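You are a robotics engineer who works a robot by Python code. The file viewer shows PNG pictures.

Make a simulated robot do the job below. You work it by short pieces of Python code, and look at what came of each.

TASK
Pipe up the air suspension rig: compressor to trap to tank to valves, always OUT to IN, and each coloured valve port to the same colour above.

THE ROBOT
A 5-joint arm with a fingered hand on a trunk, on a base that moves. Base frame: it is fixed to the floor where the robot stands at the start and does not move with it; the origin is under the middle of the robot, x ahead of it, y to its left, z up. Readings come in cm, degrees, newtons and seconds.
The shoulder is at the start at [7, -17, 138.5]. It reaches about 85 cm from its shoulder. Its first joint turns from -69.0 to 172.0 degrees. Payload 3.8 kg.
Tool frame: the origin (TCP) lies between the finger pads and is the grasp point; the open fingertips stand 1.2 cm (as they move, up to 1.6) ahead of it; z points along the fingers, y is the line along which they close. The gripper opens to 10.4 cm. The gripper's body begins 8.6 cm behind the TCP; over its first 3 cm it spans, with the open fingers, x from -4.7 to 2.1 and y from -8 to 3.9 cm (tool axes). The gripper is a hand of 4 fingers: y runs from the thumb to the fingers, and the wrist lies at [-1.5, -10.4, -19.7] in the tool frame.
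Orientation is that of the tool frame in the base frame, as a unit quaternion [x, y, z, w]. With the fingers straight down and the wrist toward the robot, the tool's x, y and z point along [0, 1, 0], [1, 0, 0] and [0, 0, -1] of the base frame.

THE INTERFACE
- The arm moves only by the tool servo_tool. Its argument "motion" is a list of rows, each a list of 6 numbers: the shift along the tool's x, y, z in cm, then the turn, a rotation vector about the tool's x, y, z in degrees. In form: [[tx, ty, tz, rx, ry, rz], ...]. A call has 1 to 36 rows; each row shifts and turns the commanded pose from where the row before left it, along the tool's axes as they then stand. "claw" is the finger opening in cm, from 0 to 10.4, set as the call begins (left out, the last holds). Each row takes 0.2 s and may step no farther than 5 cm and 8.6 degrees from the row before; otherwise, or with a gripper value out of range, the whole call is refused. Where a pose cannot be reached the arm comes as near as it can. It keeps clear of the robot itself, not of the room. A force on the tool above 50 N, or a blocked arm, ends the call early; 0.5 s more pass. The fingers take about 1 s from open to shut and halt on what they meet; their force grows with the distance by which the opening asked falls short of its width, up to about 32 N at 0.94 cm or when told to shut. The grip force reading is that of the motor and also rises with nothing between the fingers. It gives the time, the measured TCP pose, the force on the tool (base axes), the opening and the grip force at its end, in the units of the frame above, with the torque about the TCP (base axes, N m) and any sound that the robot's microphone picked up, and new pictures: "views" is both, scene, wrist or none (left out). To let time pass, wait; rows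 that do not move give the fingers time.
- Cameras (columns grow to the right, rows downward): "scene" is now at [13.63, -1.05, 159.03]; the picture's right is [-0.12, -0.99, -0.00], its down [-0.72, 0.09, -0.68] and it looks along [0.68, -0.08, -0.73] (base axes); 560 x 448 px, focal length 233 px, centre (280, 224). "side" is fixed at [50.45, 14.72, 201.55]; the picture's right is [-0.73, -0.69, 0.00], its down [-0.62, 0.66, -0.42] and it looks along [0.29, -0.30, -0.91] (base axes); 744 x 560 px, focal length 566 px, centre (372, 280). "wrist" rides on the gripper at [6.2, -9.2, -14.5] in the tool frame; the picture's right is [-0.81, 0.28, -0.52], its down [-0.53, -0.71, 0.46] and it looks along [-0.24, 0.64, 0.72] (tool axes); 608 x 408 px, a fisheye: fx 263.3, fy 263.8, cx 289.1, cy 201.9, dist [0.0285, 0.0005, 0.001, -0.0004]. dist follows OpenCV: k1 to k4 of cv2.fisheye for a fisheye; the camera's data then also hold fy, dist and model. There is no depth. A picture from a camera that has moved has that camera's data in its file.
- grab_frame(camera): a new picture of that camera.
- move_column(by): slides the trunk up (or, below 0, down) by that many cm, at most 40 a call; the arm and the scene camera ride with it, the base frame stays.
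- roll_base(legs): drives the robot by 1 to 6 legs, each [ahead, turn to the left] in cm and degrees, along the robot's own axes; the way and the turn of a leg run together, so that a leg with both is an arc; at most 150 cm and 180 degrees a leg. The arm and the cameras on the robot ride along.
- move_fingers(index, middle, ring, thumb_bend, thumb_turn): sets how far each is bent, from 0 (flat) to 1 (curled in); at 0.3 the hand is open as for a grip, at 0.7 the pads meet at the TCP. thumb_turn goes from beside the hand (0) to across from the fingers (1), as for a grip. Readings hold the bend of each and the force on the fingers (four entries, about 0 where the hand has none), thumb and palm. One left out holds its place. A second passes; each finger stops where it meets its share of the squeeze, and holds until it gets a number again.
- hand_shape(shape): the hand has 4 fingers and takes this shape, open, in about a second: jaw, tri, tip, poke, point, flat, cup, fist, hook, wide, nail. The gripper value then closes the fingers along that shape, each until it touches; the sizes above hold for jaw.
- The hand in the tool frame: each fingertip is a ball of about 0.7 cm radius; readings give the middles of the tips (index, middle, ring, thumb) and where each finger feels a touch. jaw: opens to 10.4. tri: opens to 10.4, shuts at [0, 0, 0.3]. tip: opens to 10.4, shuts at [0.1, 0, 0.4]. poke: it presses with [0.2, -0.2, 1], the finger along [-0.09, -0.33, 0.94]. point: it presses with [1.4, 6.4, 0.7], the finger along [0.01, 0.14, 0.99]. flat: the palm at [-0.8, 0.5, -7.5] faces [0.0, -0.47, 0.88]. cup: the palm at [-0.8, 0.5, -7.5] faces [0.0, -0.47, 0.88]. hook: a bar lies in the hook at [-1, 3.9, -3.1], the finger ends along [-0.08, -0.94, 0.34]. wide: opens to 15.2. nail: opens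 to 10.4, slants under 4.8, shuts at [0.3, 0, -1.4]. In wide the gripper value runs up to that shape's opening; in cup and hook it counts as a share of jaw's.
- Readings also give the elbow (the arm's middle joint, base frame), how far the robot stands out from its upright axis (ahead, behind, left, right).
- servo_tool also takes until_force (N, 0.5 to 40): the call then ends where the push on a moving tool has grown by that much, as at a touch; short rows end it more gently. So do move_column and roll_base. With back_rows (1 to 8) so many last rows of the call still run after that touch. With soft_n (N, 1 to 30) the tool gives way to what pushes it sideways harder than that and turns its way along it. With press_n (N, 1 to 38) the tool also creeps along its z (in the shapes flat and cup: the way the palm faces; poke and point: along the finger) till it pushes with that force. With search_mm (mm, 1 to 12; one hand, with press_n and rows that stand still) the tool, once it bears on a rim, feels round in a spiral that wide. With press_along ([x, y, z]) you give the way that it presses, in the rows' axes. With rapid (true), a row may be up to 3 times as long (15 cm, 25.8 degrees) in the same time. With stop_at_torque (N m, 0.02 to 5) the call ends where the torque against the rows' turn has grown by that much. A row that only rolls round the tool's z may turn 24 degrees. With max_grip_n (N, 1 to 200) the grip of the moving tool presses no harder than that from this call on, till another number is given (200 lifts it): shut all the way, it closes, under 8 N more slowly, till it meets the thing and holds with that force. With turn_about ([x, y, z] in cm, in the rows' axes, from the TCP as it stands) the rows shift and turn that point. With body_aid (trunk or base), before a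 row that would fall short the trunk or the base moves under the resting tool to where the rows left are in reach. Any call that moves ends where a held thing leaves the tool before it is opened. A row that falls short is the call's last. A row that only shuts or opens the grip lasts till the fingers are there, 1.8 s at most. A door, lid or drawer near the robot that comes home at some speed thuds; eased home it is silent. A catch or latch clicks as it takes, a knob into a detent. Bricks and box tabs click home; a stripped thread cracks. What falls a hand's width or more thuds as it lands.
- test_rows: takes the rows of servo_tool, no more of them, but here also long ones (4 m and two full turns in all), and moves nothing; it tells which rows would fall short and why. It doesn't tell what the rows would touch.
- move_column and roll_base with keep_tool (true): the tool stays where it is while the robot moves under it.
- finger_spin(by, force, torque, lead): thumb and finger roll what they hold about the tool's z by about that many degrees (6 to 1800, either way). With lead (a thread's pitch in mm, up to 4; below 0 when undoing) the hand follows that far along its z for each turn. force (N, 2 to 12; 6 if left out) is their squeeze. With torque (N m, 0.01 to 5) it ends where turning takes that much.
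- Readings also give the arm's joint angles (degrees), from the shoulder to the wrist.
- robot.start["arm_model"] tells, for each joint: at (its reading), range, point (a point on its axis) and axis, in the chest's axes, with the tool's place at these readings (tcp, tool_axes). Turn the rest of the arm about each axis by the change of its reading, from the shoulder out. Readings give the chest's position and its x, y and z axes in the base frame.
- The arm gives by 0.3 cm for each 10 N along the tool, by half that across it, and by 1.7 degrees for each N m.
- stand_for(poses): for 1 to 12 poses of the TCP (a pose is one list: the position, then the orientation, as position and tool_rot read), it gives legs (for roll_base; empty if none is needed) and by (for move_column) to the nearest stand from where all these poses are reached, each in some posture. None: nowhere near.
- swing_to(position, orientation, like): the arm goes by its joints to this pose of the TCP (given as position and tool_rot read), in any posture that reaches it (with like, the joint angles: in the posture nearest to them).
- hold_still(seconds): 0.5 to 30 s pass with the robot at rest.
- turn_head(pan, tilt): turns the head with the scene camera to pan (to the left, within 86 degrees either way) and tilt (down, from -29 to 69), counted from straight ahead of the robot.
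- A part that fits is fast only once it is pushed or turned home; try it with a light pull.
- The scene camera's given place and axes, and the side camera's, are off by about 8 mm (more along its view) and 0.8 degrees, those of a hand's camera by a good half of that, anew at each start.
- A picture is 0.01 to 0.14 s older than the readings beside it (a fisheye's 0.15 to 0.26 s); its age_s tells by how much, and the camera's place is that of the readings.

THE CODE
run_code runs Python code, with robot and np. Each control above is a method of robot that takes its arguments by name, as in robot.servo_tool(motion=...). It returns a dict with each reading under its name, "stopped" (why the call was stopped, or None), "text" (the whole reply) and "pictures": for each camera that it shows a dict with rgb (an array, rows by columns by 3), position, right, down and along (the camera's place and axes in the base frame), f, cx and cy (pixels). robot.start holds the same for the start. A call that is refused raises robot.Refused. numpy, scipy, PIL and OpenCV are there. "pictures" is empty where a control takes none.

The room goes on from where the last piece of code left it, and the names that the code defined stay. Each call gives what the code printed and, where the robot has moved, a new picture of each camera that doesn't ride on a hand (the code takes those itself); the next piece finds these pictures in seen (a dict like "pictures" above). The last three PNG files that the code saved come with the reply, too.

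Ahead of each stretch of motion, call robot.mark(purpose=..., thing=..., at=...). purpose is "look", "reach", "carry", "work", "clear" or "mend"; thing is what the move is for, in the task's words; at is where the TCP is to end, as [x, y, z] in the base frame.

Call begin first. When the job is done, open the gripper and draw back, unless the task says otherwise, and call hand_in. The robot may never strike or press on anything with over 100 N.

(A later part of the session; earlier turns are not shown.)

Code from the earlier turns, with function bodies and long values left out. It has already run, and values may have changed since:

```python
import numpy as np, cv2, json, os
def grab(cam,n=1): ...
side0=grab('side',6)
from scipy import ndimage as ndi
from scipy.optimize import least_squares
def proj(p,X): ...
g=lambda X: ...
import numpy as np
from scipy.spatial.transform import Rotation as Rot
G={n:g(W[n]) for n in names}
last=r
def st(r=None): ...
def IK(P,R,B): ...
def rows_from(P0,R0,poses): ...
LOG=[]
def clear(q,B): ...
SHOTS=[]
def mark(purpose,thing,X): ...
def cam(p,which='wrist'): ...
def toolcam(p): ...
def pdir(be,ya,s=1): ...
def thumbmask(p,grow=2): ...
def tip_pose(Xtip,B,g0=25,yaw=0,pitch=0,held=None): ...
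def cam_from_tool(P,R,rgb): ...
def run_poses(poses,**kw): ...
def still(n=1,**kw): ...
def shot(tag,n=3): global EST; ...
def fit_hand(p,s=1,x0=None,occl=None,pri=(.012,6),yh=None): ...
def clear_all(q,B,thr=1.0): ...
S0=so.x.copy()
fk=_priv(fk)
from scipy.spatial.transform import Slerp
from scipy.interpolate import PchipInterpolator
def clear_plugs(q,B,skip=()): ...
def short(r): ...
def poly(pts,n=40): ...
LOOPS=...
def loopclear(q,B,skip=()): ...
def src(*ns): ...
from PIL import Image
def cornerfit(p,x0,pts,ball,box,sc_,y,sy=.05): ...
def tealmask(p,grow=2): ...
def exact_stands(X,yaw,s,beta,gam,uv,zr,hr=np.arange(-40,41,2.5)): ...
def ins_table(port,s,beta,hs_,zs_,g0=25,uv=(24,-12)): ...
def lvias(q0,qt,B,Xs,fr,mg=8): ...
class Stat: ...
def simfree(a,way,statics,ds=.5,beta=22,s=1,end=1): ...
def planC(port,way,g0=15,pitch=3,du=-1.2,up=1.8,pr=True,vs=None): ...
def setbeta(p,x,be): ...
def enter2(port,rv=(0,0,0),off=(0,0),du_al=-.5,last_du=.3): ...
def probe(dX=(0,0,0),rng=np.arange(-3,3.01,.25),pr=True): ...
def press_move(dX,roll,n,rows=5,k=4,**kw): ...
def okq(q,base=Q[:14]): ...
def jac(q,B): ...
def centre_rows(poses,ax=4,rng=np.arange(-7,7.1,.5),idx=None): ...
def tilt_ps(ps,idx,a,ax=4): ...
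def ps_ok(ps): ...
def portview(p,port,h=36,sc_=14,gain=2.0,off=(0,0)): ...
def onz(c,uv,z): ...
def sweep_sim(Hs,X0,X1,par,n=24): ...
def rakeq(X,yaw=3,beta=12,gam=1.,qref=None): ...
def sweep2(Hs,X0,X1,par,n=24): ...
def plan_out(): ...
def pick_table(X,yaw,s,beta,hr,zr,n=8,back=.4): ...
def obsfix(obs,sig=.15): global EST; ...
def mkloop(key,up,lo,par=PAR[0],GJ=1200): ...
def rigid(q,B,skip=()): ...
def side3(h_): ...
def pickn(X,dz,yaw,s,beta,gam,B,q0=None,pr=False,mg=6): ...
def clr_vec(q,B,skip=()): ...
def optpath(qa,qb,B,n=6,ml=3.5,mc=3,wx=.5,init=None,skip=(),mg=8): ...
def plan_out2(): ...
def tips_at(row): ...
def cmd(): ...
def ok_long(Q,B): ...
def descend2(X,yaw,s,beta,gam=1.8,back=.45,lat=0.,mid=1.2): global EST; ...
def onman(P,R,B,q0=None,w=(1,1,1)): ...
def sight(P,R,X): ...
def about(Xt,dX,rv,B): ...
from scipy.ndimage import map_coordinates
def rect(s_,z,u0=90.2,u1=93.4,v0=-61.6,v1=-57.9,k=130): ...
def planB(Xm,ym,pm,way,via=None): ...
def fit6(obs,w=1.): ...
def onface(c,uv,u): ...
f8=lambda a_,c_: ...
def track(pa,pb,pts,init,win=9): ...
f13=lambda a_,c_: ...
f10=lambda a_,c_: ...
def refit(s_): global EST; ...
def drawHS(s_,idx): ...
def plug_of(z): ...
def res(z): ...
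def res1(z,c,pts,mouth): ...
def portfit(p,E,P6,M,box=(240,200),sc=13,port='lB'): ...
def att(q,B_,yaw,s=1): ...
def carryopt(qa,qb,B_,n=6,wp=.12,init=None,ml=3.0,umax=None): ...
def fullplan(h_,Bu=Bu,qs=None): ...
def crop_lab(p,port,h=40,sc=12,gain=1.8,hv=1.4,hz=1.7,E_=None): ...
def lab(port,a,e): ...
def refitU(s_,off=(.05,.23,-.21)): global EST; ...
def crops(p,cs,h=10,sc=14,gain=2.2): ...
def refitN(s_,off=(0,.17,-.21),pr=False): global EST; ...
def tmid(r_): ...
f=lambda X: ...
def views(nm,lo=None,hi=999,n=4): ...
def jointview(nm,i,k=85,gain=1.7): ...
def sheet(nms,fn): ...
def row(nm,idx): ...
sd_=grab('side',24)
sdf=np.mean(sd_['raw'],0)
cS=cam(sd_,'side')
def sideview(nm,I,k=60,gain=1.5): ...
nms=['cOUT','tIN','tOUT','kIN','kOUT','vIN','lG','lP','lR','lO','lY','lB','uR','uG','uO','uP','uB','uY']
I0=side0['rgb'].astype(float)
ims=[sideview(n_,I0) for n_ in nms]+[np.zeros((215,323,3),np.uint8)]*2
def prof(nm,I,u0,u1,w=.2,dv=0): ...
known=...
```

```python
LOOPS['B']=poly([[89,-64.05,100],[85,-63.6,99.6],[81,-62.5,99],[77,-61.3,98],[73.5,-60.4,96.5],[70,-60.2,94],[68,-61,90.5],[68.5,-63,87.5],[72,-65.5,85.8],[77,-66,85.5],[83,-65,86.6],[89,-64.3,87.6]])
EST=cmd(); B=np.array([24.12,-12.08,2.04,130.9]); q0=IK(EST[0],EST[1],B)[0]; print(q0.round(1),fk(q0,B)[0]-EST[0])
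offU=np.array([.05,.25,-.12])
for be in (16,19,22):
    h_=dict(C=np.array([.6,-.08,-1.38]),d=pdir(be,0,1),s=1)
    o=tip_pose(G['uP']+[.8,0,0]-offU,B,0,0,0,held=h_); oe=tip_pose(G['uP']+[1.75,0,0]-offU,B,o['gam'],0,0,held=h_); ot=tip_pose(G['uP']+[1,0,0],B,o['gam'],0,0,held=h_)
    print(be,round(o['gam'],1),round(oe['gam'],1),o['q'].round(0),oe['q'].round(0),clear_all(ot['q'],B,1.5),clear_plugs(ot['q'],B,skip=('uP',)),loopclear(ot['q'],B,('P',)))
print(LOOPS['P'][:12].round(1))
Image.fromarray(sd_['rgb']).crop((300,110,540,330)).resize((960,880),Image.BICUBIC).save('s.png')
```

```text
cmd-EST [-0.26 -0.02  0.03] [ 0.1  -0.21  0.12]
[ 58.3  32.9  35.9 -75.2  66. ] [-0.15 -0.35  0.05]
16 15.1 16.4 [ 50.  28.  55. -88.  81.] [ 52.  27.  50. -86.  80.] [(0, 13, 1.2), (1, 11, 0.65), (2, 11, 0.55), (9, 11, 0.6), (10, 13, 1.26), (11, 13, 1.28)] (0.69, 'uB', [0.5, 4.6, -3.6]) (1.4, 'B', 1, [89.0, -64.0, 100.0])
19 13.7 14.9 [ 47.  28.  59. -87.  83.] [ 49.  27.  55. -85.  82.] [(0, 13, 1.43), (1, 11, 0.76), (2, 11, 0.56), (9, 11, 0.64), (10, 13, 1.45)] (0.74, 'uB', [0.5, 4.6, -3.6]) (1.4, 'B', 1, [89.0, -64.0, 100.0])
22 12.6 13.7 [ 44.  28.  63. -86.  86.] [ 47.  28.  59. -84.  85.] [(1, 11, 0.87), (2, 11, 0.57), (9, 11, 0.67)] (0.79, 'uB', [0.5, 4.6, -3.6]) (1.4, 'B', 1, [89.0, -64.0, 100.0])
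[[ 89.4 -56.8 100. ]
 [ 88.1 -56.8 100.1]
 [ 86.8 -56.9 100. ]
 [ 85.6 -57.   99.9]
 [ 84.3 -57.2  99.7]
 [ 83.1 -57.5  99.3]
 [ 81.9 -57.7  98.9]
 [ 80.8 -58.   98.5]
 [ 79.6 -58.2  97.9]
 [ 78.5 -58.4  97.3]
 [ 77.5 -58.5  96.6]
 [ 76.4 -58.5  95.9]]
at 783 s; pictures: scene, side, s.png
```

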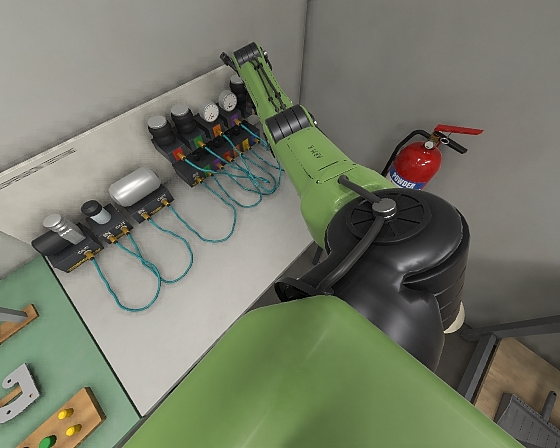

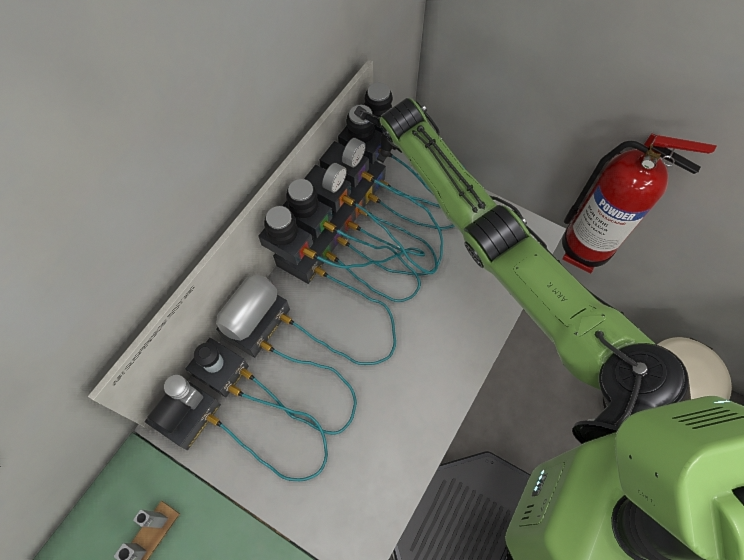

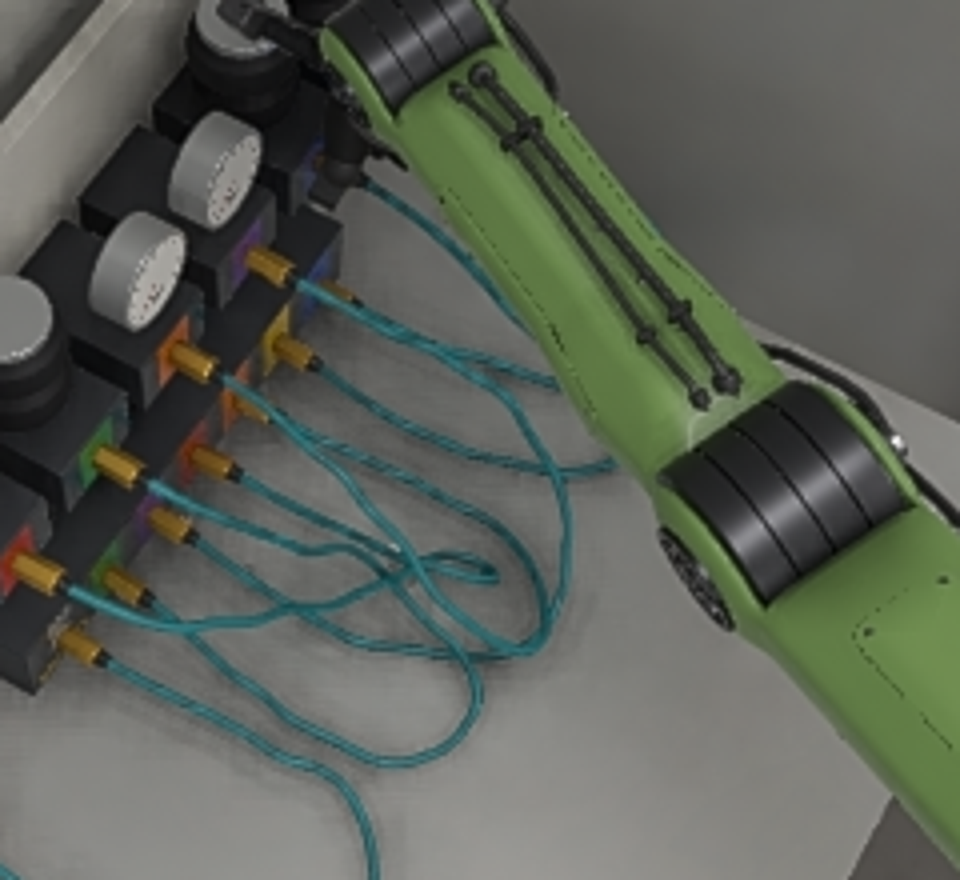

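```python
def pose_at(X,Rref,B,Xt=np.array([.3,-.1,-1.4])):
    def mk(x):
        Rn=Rot.from_rotvec(np.radians(x)).as_matrix()@Rref; return X-Rn@Xt,Rn
    so=least_squares(lambda x:np.r_[x*[.3,1,1],IK(*mk(x),B)[1]*30],np.zeros(3)); return mk(so.x)
Xt=np.array([.3,-.1,-1.4]); offU=np.array([.08,.26,-.1])
hP=dict(C=np.array([.6,-.08,-1.38]),d=pdir(20,0,1),s=1)
o=tip_pose(G['uP']+[.8,0,0]-offU,B,10,0,0,held=hP)
mark('clear','blue hose plug in the upper blue port',EST[0]+[-.7,.8,2.5])
r=still(1,claw=2.3); print(r['finger forces'])
EST=cmd(); B=st()[3]
X0=EST[0]+EST[1]@Xt; X1=o['P']+o['R']@Xt; up0=-EST[1][:,2]; up1=-o['R'][:,2]
K=np.array([X0,X0+up0*1.3,X0+[-.7,.3,2.8],(X0+X1)/2+[-.9,-.3,3.4],X1+[-.8,-.6,2.8],X1+up1*1.3,X1]); fr=[0,.05,.2,.55,.9,1,1]
s=np.r_[0,np.cumsum(np.linalg.norm(np.diff(K,axis=0),axis=1))]; fX=PchipInterpolator(s,K); sl=Slerp([0,1],Rot.from_matrix([EST[1],o['R']]))
ss=[.45,1.1,1.9,2.9,4.1,5.5,7.0,8.4,9.7,s[-1]-2.3,s[-1]-1.5,s[-1]-.85,s[-1]-.35,s[-1]]; print(s.round(1))
ps=[pose_at(fX(a),sl(float(np.interp(a,s,fr))).as_matrix(),B) for a in ss]
for P_,R_ in ps:
    q_=IK(P_+offU,R_,B)[0]; print((P_+R_@Xt).round(2),q_.round(0),clear(q_,B),clear_plugs(q_,B)[:2],loopclear(q_,B)[:2])
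print(robot.test_rows(motion=rows_from(EST[0],EST[1],ps))['text'][:60])
```

```text
t=784.8 stop=None P=[ 90.89 -64.22  99.03] q=[ 60.   32.5  33.1 -73.9  65.6] B=[ 24.01 -11.95   2.03 130.94] F=[0.6 0.2 0.2] w=2.36 gf=0.0 {'mean force': [1.32, 0.02, -0.32], "joints allow a turn about the tool's z of": [0.0, 0.0]}
[0.1, 0.0, 0.0, 0.0, 0.0, 0.0]
   cmd-EST [ 0.02 -0.01  0.05] [ 0.01  0.02 -0.  ]
[ 0.   1.3  3.   6.2  9.8 11.5 12.8]
[ 90.56 -64.66 100.98] [ 58.  33.  36. -75.  66.] (0.23, 1, 11) (0.58, 'uB') (1.5, 'B')
[ 90.42 -64.78 101.59] [ 58.  33.  38. -77.  66.] (0.47, 1, 11) (0.97, 'uB') (1.7, 'B')
[ 90.22 -64.68 102.42] [ 57.  33.  42. -79.  67.] (0.79, 2, 11) (1.62, 'uB') (2.2, 'B')
[ 89.97 -64.25 103.3 ] [ 55.  33.  47. -82.  68.] (1.23, 2, 11) (2.01, 'uB') (2.5, 'B')
[ 89.85 -63.35 103.53] [ 53.  33.  51. -84.  71.] (1.48, 2, 11) (1.86, 'uB') (2.4, 'B')
[ 89.75 -61.79 103.66] [ 51.  32.  56. -87.  74.] (1.67, 2, 11) (1.88, 'uB') (2.4, 'B')
[ 89.74 -60.16 103.63] [ 49.  31.  60. -89.  77.] (1.7, 2, 11) (2.03, 'uB') (2.3, 'B')
[ 89.77 -58.55 103.32] [ 47.  30.  63. -91.  79.] (1.6, 2, 11) (2.35, 'uP') (2.7, 'B')
[ 89.82 -57.59 102.85] [ 46.  29.  64. -91.  82.] (1.5, 2, 11) (2.0, 'uP') (2.2, 'P')
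[ 89.92 -57.42 102.3 ] [ 46.  29.  64. -90.  82.] (1.41, 2, 11) (1.49, 'uP') (1.7, 'P')
[ 90.13 -57.29 101.41] [ 46.  29.  63. -89.  83.] (1.23, 2, 11) (0.91, 'uP') (1.2, 'P')
[ 90.31 -57.16 100.79] [ 46.  28.  62. -88.  84.] (1.04, 2, 11) (0.62, 'uP') (0.8, 'P')
[ 90.49 -57.05 100.34] [ 46.  28.  61. -87.  84.] (0.87, 2, 11) (0.36, 'uP') (0.4, 'P')
[ 90.62 -56.97 100.02] [ 46.  28.  60. -86.  84.] (0.73, 2, 11) (0.02, 'uP') (0.1, 'P')
every row is in reach
fingertips at the last pose, as now be
at 785 s; pictures: scene, side
```

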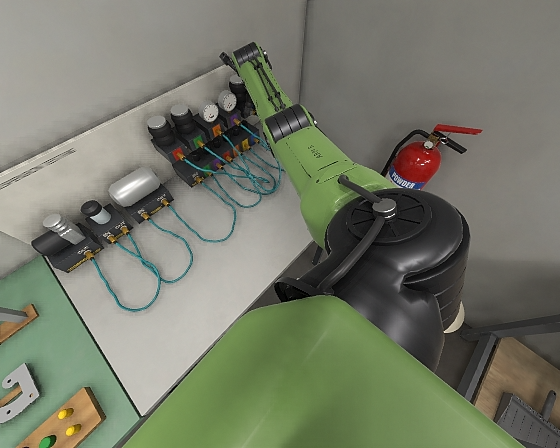

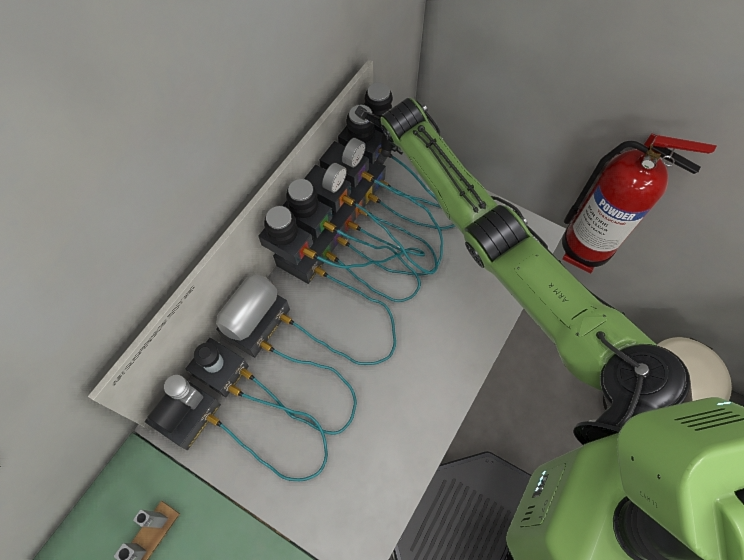

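```python
mark('mend','purple hose plug standing 2 mm proud of the upper purple port',o['P'])
ps[-1]=(ps[-1][0]+up1*.06,ps[-1][1])
r=run_poses(ps); print(r['finger forces'],short(r))
p=shot('uP_open',8); EST=p['tool']
Image.fromarray(np.clip(p['rgb']*1.3,0,255).astype(np.uint8)).resize((1216,816),Image.BICUBIC).save('w.png')
Image.fromarray(np.clip(p['rgb']*1.8,0,255).astype(np.uint8)).crop((240,190,330,270)).resize((90*13,80*13),Image.BICUBIC).save('w2.png')
Ct0=EST[1].T@(G['uP']-[1.39,0,0]-EST[0]-offU); print(Ct0)
xx,im=fit_hand(p,1,np.r_[Ct0,20,0,0],thumbmask(p)|tealmask(p),pri=(.03,60),yh=Ct0[1])
```

```text
t=788.1 stop=None P=[ 90.9  -56.83  98.5 ] q=[ 46.2  28.1  59.7 -86.5  83.7] B=[ 24.03 -11.93   2.03 130.94] F=[ 0.4  0.2 -0.4] w=2.36 gf=0.1 {"joints allow a turn about the tool's z of": [0.0, 0.0]}
   err [ 0.1  -0.07 -0.17] [ 0.21  0.31 -0.1 ]
[0.0, 0.0, 0.0, 0.0, 0.1, 0.0] False
[ 0.55 -0.2  -1.5 ]
uP_open C [ 0.7  -0.49 -1.36] beta,yaw,roll [16.3 -0.2 11.6] tip [ 2.8  -0.5  -0.75] cost/n 1.61 thumb (np.float64(292.0), np.float64(271.0))
at 788 s; pictures: scene, side, w.png, w2.png
```

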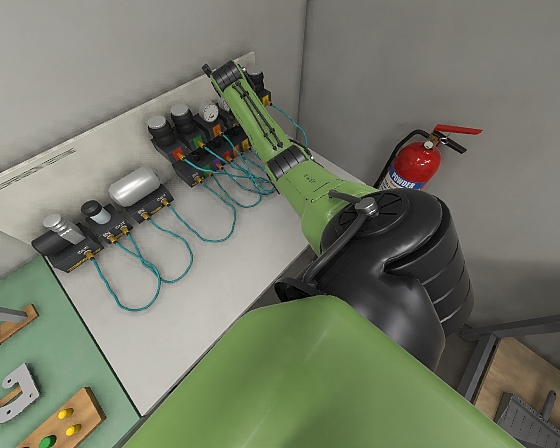

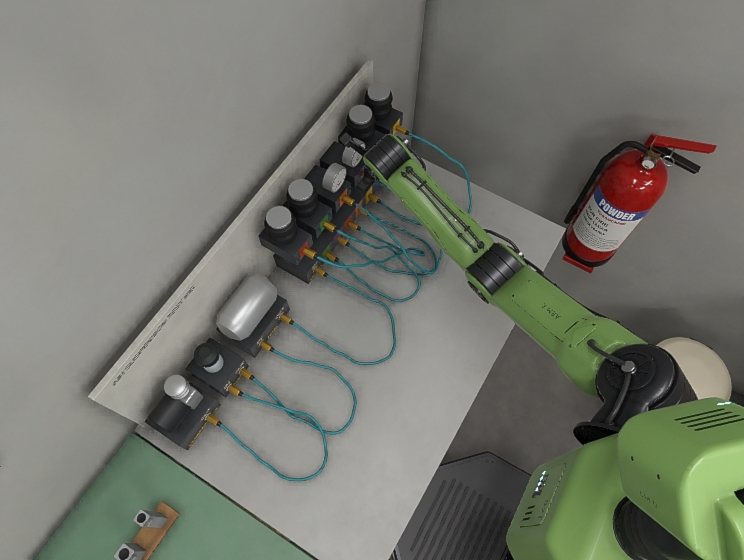

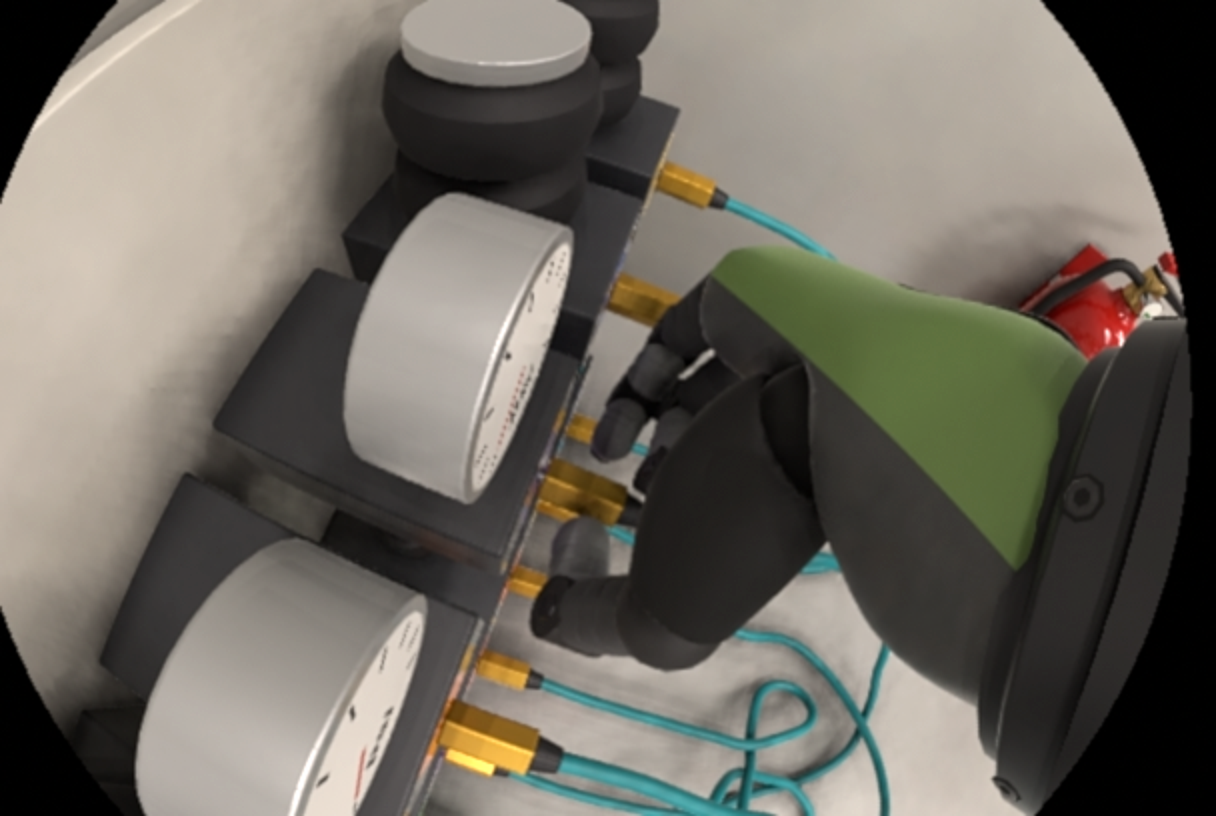

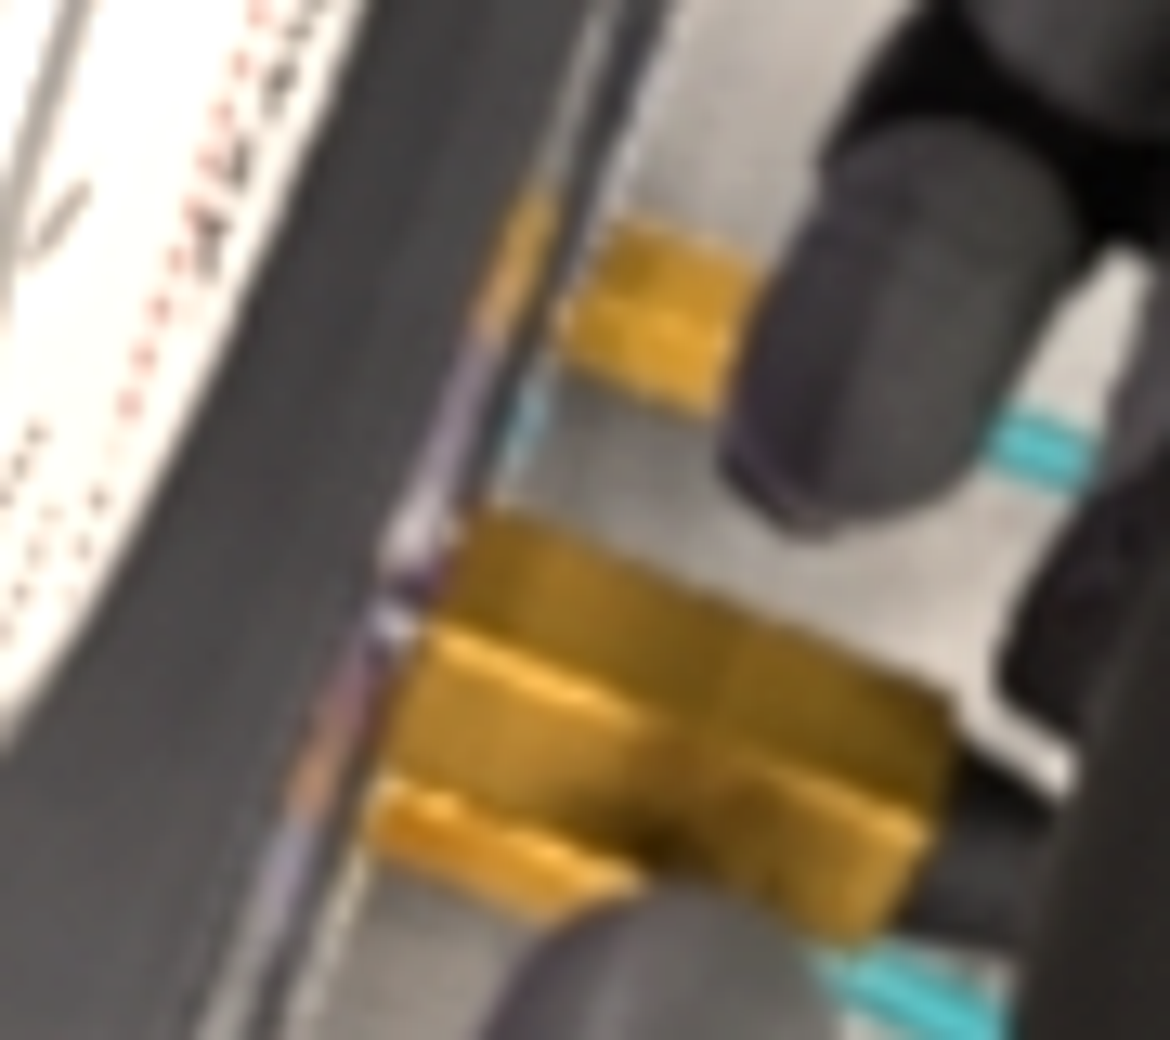

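```python
x=cornerfit(p,np.r_[Ct0,20,0,10],[(490,505),(375,770),(432,632),(960,705),(860,945),(932,828)],None,(240,190),13,-.25,sy=.15)
c=cam_from_tool(EST[0]+offU,EST[1],None); uvC=proj(toolcam(p),x[:3]); print(uvC)
for z_ in (99.85,100,100.15):
    Xw=onz(c,uvC,z_); print(z_,(Xw-G['uP']).round(2),(EST[1].T@(Xw-EST[0]-offU)).round(2))
print(EST[1].round(2),last['fingertips'])
```

```text
cornerfit [ 0.53 -0.15 -1.15 20.11  1.38 -2.42] cost 2.3 sd [0.05 0.08 0.12 1.56 1.   1.71]
[291.87 246.21]
99.85 [-1.29  0.1  -0.15] [ 0.59 -0.26 -1.31]
100 [-1.28  0.15  0.  ] [ 0.65 -0.34 -1.43]
100.15 [-1.27  0.19  0.15] [ 0.7  -0.42 -1.55]
[[ 0.94 -0.    0.34]
 [-0.08 -0.97  0.22]
 [ 0.33 -0.23 -0.92]] [[0.27, 1.89, -1.39], [-0.9, -0.3, -4.63], [-2.5, -0.76, -5.48], [0.24, -1.91, -1.52]]
at 788 s; pictures: none, as the robot has not moved
```

```python
EST=cmd(); B=st()[3]
pa=about(Xt,[0,.18,.03],[0,0,0],B)[:2]
r=run_poses([pa]*6,claw=0,max_grip_n=200); print(r['fingertips'],r['finger forces'],r['wrist_torque'],g(r['mean force']).round(1))
p=shot('uP_shut',8); EST=p['tool']
Image.fromarray(np.clip(p['rgb']*1.8,0,255).astype(np.uint8)).crop((240,190,330,270)).resize((90*13,80*13),Image.BICUBIC).save('w2.png')
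```

```text
cmd-EST [-0.08  0.09  0.2 ] [-0.22 -0.33  0.1 ]
t=789.8 stop=None P=[ 90.74 -56.59  98.88] q=[ 45.9  28.   60.5 -86.8  83.9] B=[ 23.97 -12.06   2.02 131.04] F=[-2.2 -1.6  1.3] w=0.76 gf=31.8 {'mean force': [-1.03, -1.61, 0.53], 'touch': [[0.26, 0.6, -0.92], None, None, [0.36, -0.77, -1.01]], "joints allow a turn about the tool's z of": [0.0, 0.0]}
   err [-0.07 -0.04  0.15] [-0.04 -0.01  0.06]
[[0.32, 1.04, -1.48], [-0.85, -0.39, -5.62], [-2.52, -0.64, -6.42], [0.28, -1.21, -1.63]] [28.9, 0.1, 0.0, 0.0, 26.1, 0.0] [0.0, -0.04, 0.0] [-1.3 -1.4  0.5]
at 790 s; pictures: scene, side, w2.png
```

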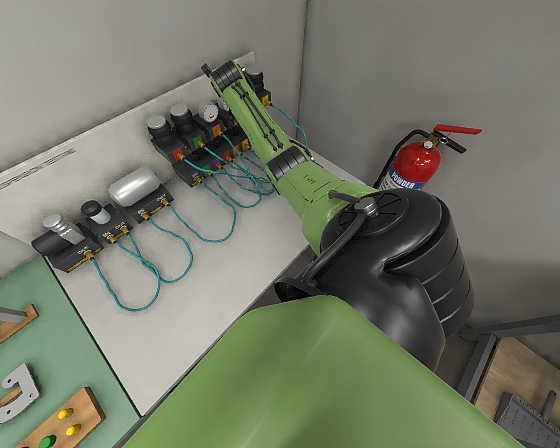

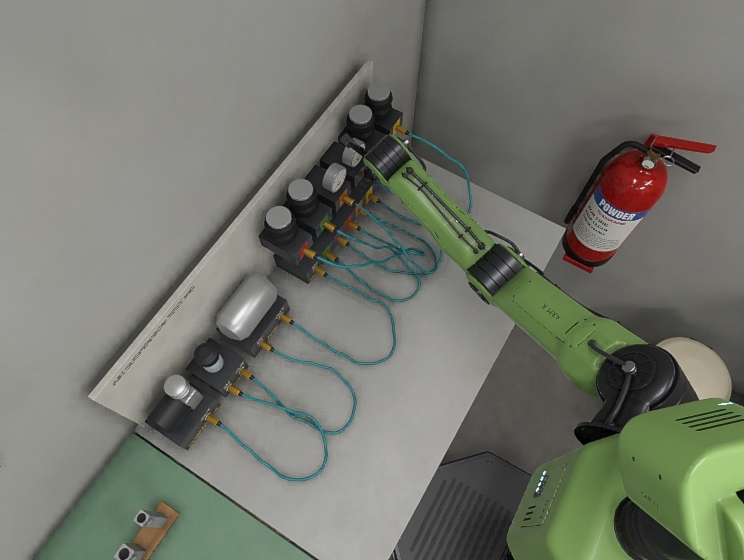

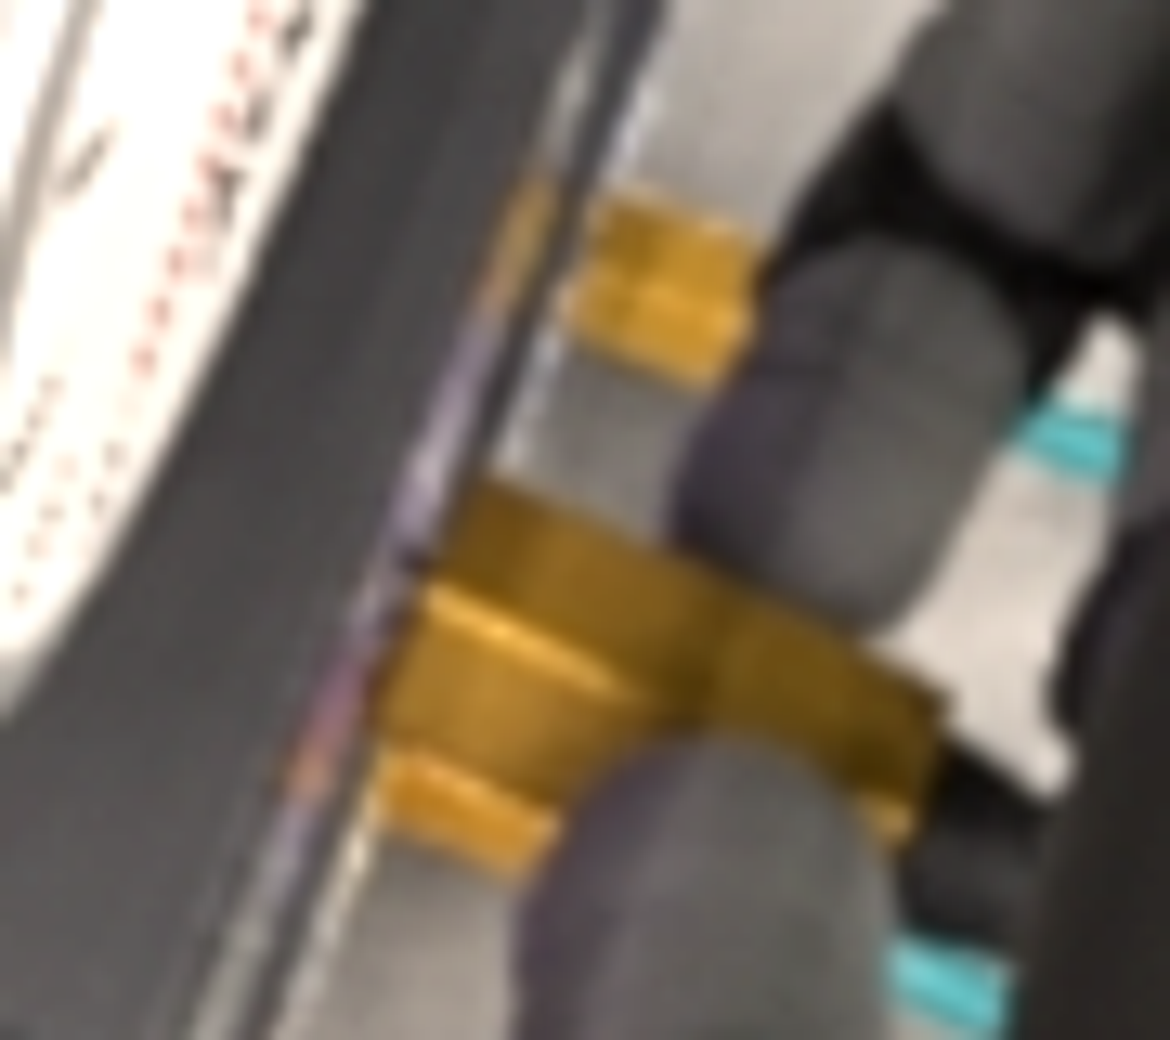

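```python
EST=cmd(); B=st()[3]
ps=[about(Xt,[.95*f_,.17*f_,.14*f_],[0,0,0],B)[:2] for f_ in (.25,.5,.7,.85,1)]; ps+=[ps[-1]]*2
t=robot.test_rows(motion=rows_from(EST[0],EST[1],ps))['text']; assert t.startswith('every row'),t
r=run_poses(ps); print(r['fingertips'],r['finger forces'],r['wrist_torque'],g(r['mean force']).round(1))
p=shot('uP_push',8); EST=p['tool']
Image.fromarray(np.clip(p['rgb']*1.8,0,255).astype(np.uint8)).crop((240,190,330,270)).resize((90*13,80*13),Image.BICUBIC).save('w2.png')
```

```text
cmd-EST [ 0.07  0.04 -0.16] [ 0.05  0.02 -0.05]
t=791.3 stop=None P=[ 91.11 -56.59  98.89] q=[ 48.4  27.5  56.3 -85.9  83.2] B=[ 23.65 -12.19   1.98 130.87] F=[-19.8  -4.    0.9] w=0.75 gf=31.7 {'mean force': [-18.3, -7.97, 1.14], 'touch': [[0.1, 0.58, -1.03], None, None, [0.21, -0.73, -1.14]], "joints allow a turn about the tool's z of": [0.0, 0.0]}
   err [-0.65 -0.24  0.02] [-0.06  0.51 -0.19]
[[0.24, 1.09, -1.42], [-0.81, -0.24, -5.78], [-2.53, -0.45, -6.59], [0.04, -1.2, -1.63]] [34.9, 0.0, 0.0, 0.0, 28.5, 0.1] [0.06, -0.18, -0.05] [-19.5  -4.1   1.1]
at 791 s; pictures: scene, side, w2.png
```

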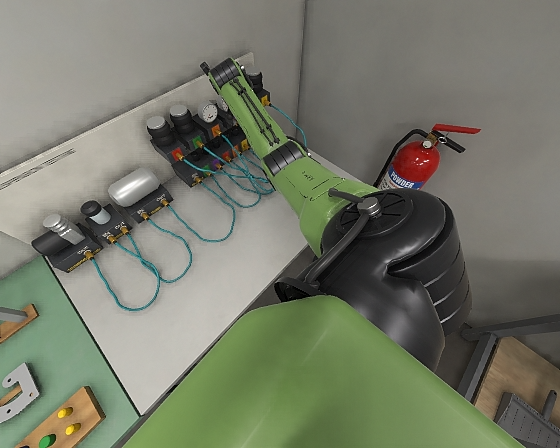

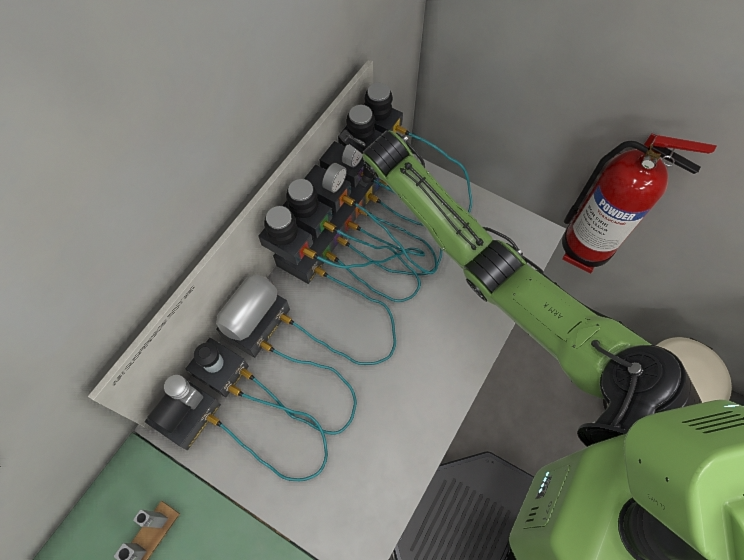

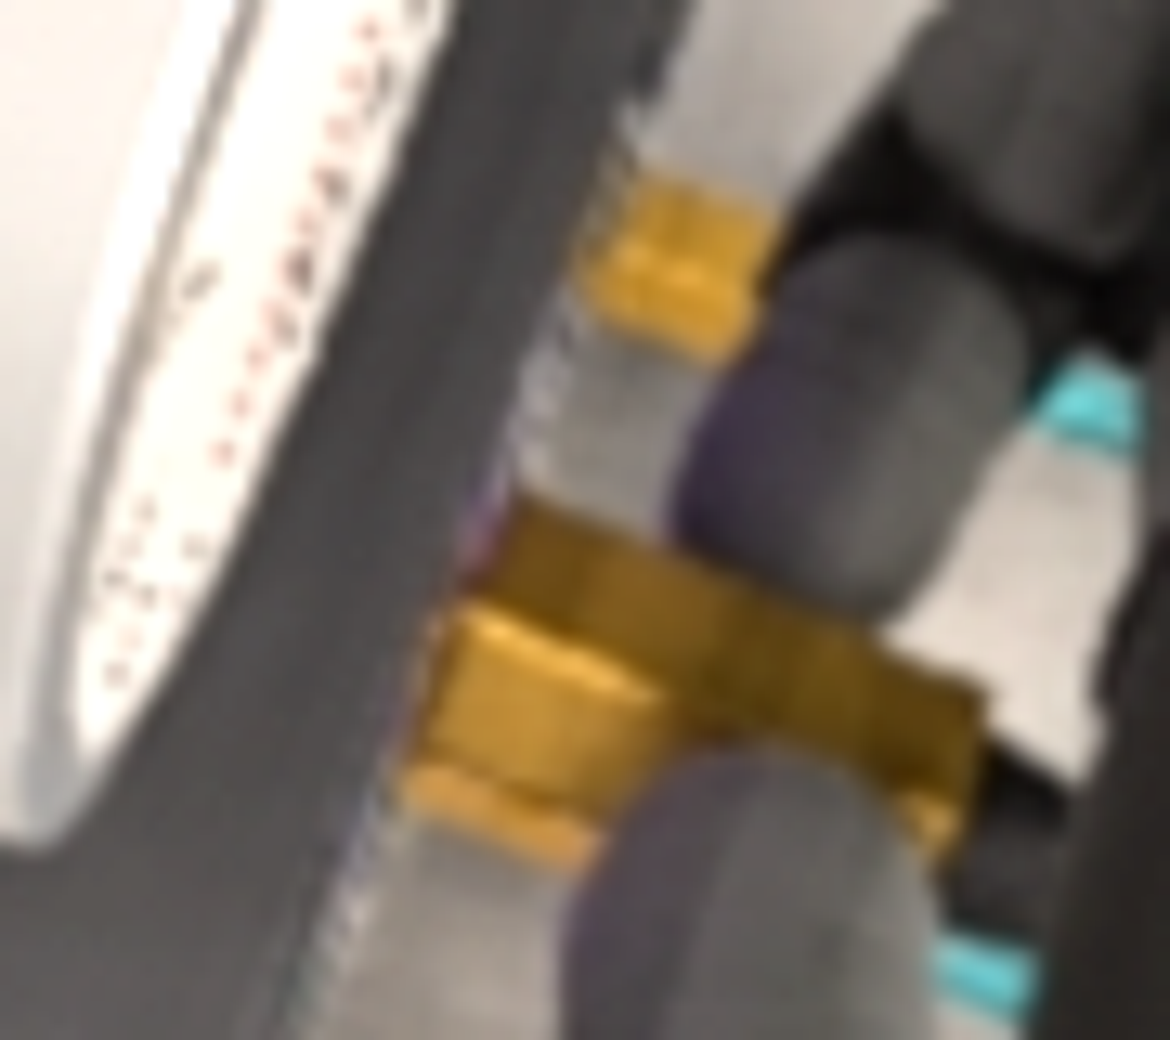

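```python
EST=cmd()
ps=[about(Xt,[-1.0*f_,-.28*f_,-.08*f_],[0,0,0],B)[:2] for f_ in (.35,.65,.87,1)]; ps+=[ps[-1]]*2
t=robot.test_rows(motion=rows_from(EST[0],EST[1],ps))['text']; assert t.startswith('every row'),t
r=run_poses(ps); print(r['fingertips'],r['finger forces'],r['wrist_torque'],g(r['mean force']).round(1))
p=shot('uP_ease',8); EST=p['tool']
Image.fromarray(np.clip(p['rgb']*1.8,0,255).astype(np.uint8)).crop((240,190,330,270)).resize((90*13,80*13),Image.BICUBIC).save('w2.png')
n_=len(SHOTS)
Image.fromarray(np.vstack([row('uP',[n_-4,n_-3,n_-2,n_-1]),row('uO',[n_-4,n_-3,n_-2,n_-1]),row('uB',[n_-4,n_-3,n_-2,n_-1]),row('uY',[n_-4,n_-3,n_-2,n_-1]),row('lO',[n_-4,n_-3,n_-2,n_-1])])).save('a.png')
```

```text
cmd-EST [ 0.69  0.24 -0.06] [ 0.04 -0.52  0.18]
t=792.6 stop=None P=[ 90.96 -56.72  98.82] q=[ 46.3  28.1  59.9 -86.7  83.7] B=[ 24.02 -12.02   2.11 130.95] F=[ 1.5 -0.   2.4] w=0.68 gf=32.3 {'mean force': [1.45, -0.99, 2.18], 'touch': [[0.32, 0.6, -0.99], None, None, [0.25, -0.68, -1.1]], "joints allow a turn about the tool's z of": [0.0, 0.0]}
   err [ 0.16 -0.05  0.08] [-0.09  0.01 -0.05]
[[0.27, 1.14, -1.31], [-0.81, -0.24, -5.78], [-2.53, -0.45, -6.59], [0.12, -1.17, -1.64]] [31.0, 0.1, 0.0, 0.0, 30.5, 0.1] [0.02, 0.03, 0.04] [ 1.2 -1.3  2.2]
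at 793 s; pictures: scene, side, w2.png, a.png
```

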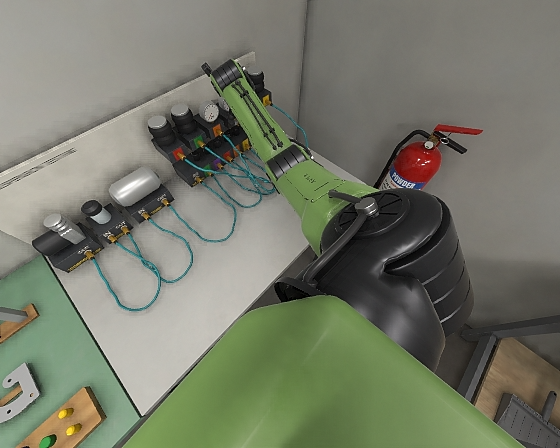

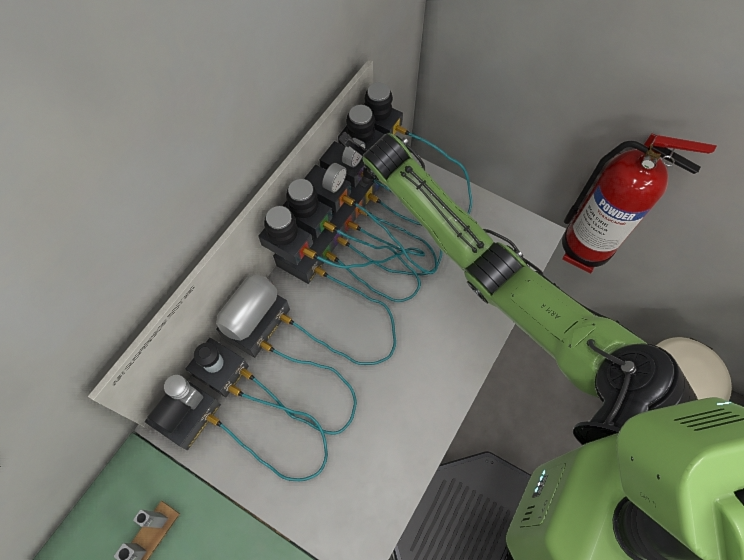

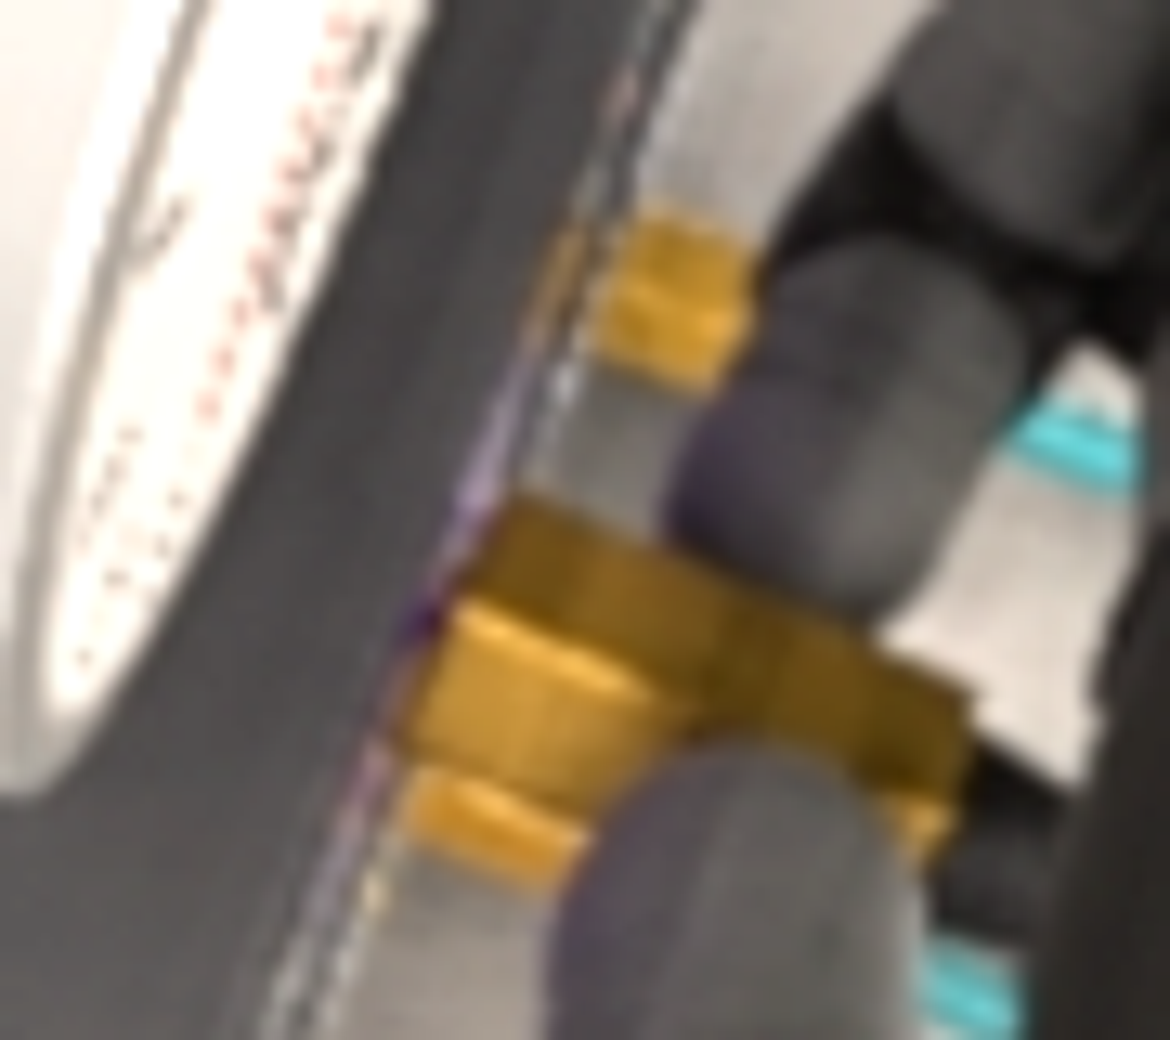

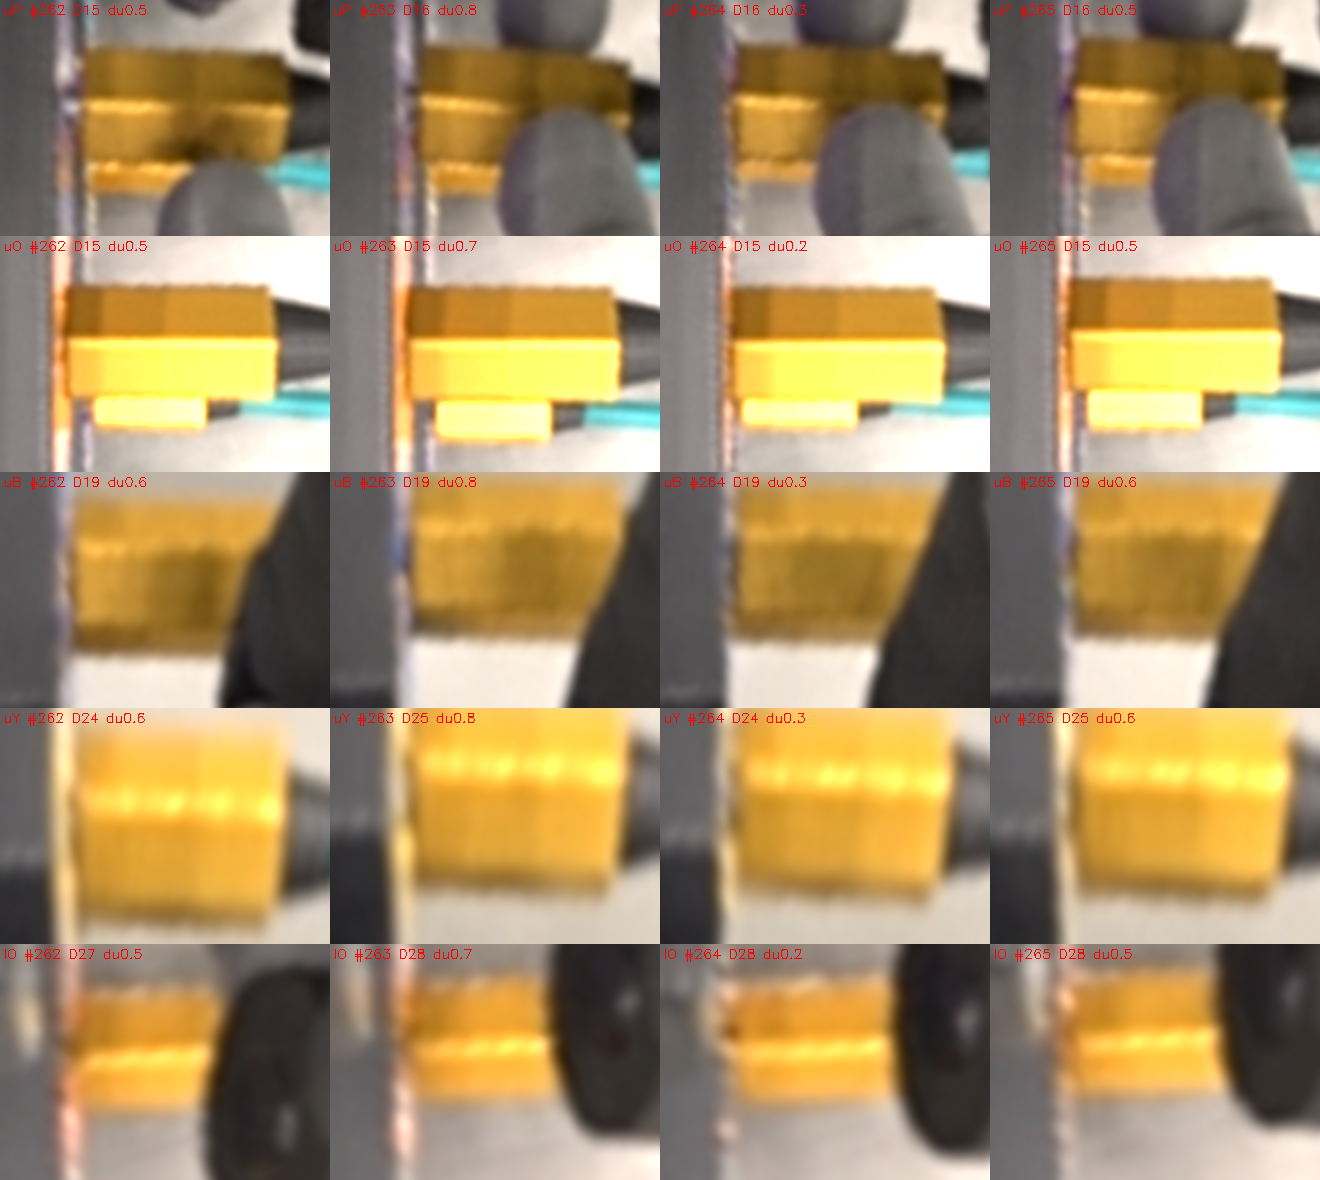

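```python
def holeu(nm):
    # the empty port's place along u in the start picture: middle between the face's label edges
    uu,P_=prof(nm,I0,-1.3,1.3,w=.05); 
    if nm[0] in 'lu':
        sat=P_.max(1)-P_.min(1); sat=ndi.gaussian_filter1d(sat,3); th=(np.percentile(sat,75)+np.percentile(sat,5))/2; k=np.nonzero(sat>th)[0]; return (uu[k[0]]+uu[k[-1]])/2
    return np.nan
def gaps(which,n=24):
    global sd_,sdf
    sd_=grab('side',n); sdf=np.mean(sd_['raw'],0)
    for nm in which:
        uu,P_=prof(nm,sdf,1.6,3.9); br=ndi.gaussian_filter1d(P_[:,0]-P_[:,2],4); lo=np.median(br[(uu>2.75)&(uu<2.95)]); hi=np.median(br[uu<2.0]); k=np.nonzero((br<(lo+hi)/2)&(uu>2))[0]; e1=uu[k[0]] if len(k) else np.nan
        te=ndi.gaussian_filter1d(P_[:,1]-P_[:,0],4); lo=np.median(te[(uu>2.65)&(uu<2.85)]); hi=np.median(te[uu>3.6]); k=np.nonzero((te>(lo+hi)/2)&(uu>2.8))[0]; e2=uu[k[0]] if len(k) else np.nan
        h_=HOLE[nm]; print(nm,'rear',round(e1,2),'boot',round(e2,2),'label mid',round(holeu(nm),2),'gap',round(e1-h_-2.30,2),'| by boot',round(e2-h_-3.03,2))
HOLE=dict(zip(nms,np.array([-4,-3,-3,-3,-2,0,2,2,3,5,6,8,0,2,2,3,5,5])/60))
gaps(nms)
ims=[sideview(n_,sdf) for n_ in ['uR','uG','uO','uP','uB','uY','lY','lB']]
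Image.fromarray(np.vstack([np.hstack(ims[i:i+4]) for i in range(0,8,4)])).save('a.png')
def wristgap(nm,i):
    im=jointview(nm,i,k=85,gain=1.5).astype(float); return im
Image.fromarray(np.vstack([row('uY',[254,255,256,257]),row('uP',[254,255,256,257])])).save('b.png')
```

```text
cOUT rear 2.39 boot 3.15 label mid nan gap 0.16 | by boot 0.19
tIN rear 2.46 boot 3.12 label mid nan gap 0.21 | by boot 0.14
tOUT rear 2.38 boot 3.08 label mid nan gap 0.13 | by boot 0.1
kIN rear 2.39 boot 3.11 label mid nan gap 0.14 | by boot 0.13
kOUT rear 2.41 boot 3.17 label mid nan gap 0.14 | by boot 0.17
vIN rear 2.42 boot 3.13 label mid nan gap 0.12 | by boot 0.1
lG rear 2.41 boot 3.1 label mid -0.08 gap 0.08 | by boot 0.04
lP rear 2.45 boot 3.12 label mid -0.09 gap 0.12 | by boot 0.06
lR rear 2.4 boot 3.16 label mid -0.05 gap 0.05 | by boot 0.08
lO rear 2.37 boot 2.96 label mid -0.04 gap -0.01 | by boot -0.15
lY rear 2.44 boot 3.13 label mid 0.02 gap 0.04 | by boot 0.0
lB rear 2.0 boot 3.69 label mid -0.01 gap -0.43 | by boot 0.53
uR rear 2.42 boot 3.16 label mid -0.06 gap 0.12 | by boot 0.13
uG rear 2.46 boot 3.21 label mid -0.04 gap 0.13 | by boot 0.15
uO rear 2.39 boot 2.9 label mid -0.03 gap 0.06 | by boot -0.16
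uP rear 2.75 boot 3.13 label mid 0.01 gap 0.4 | by boot 0.05
uB rear 2.12 boot 2.89 label mid 0.01 gap -0.26 | by boot -0.22
uY rear 2.49 boot 3.24 label mid 0.01 gap 0.11 | by boot 0.13
at 793 s; pictures: a.png, b.png
```

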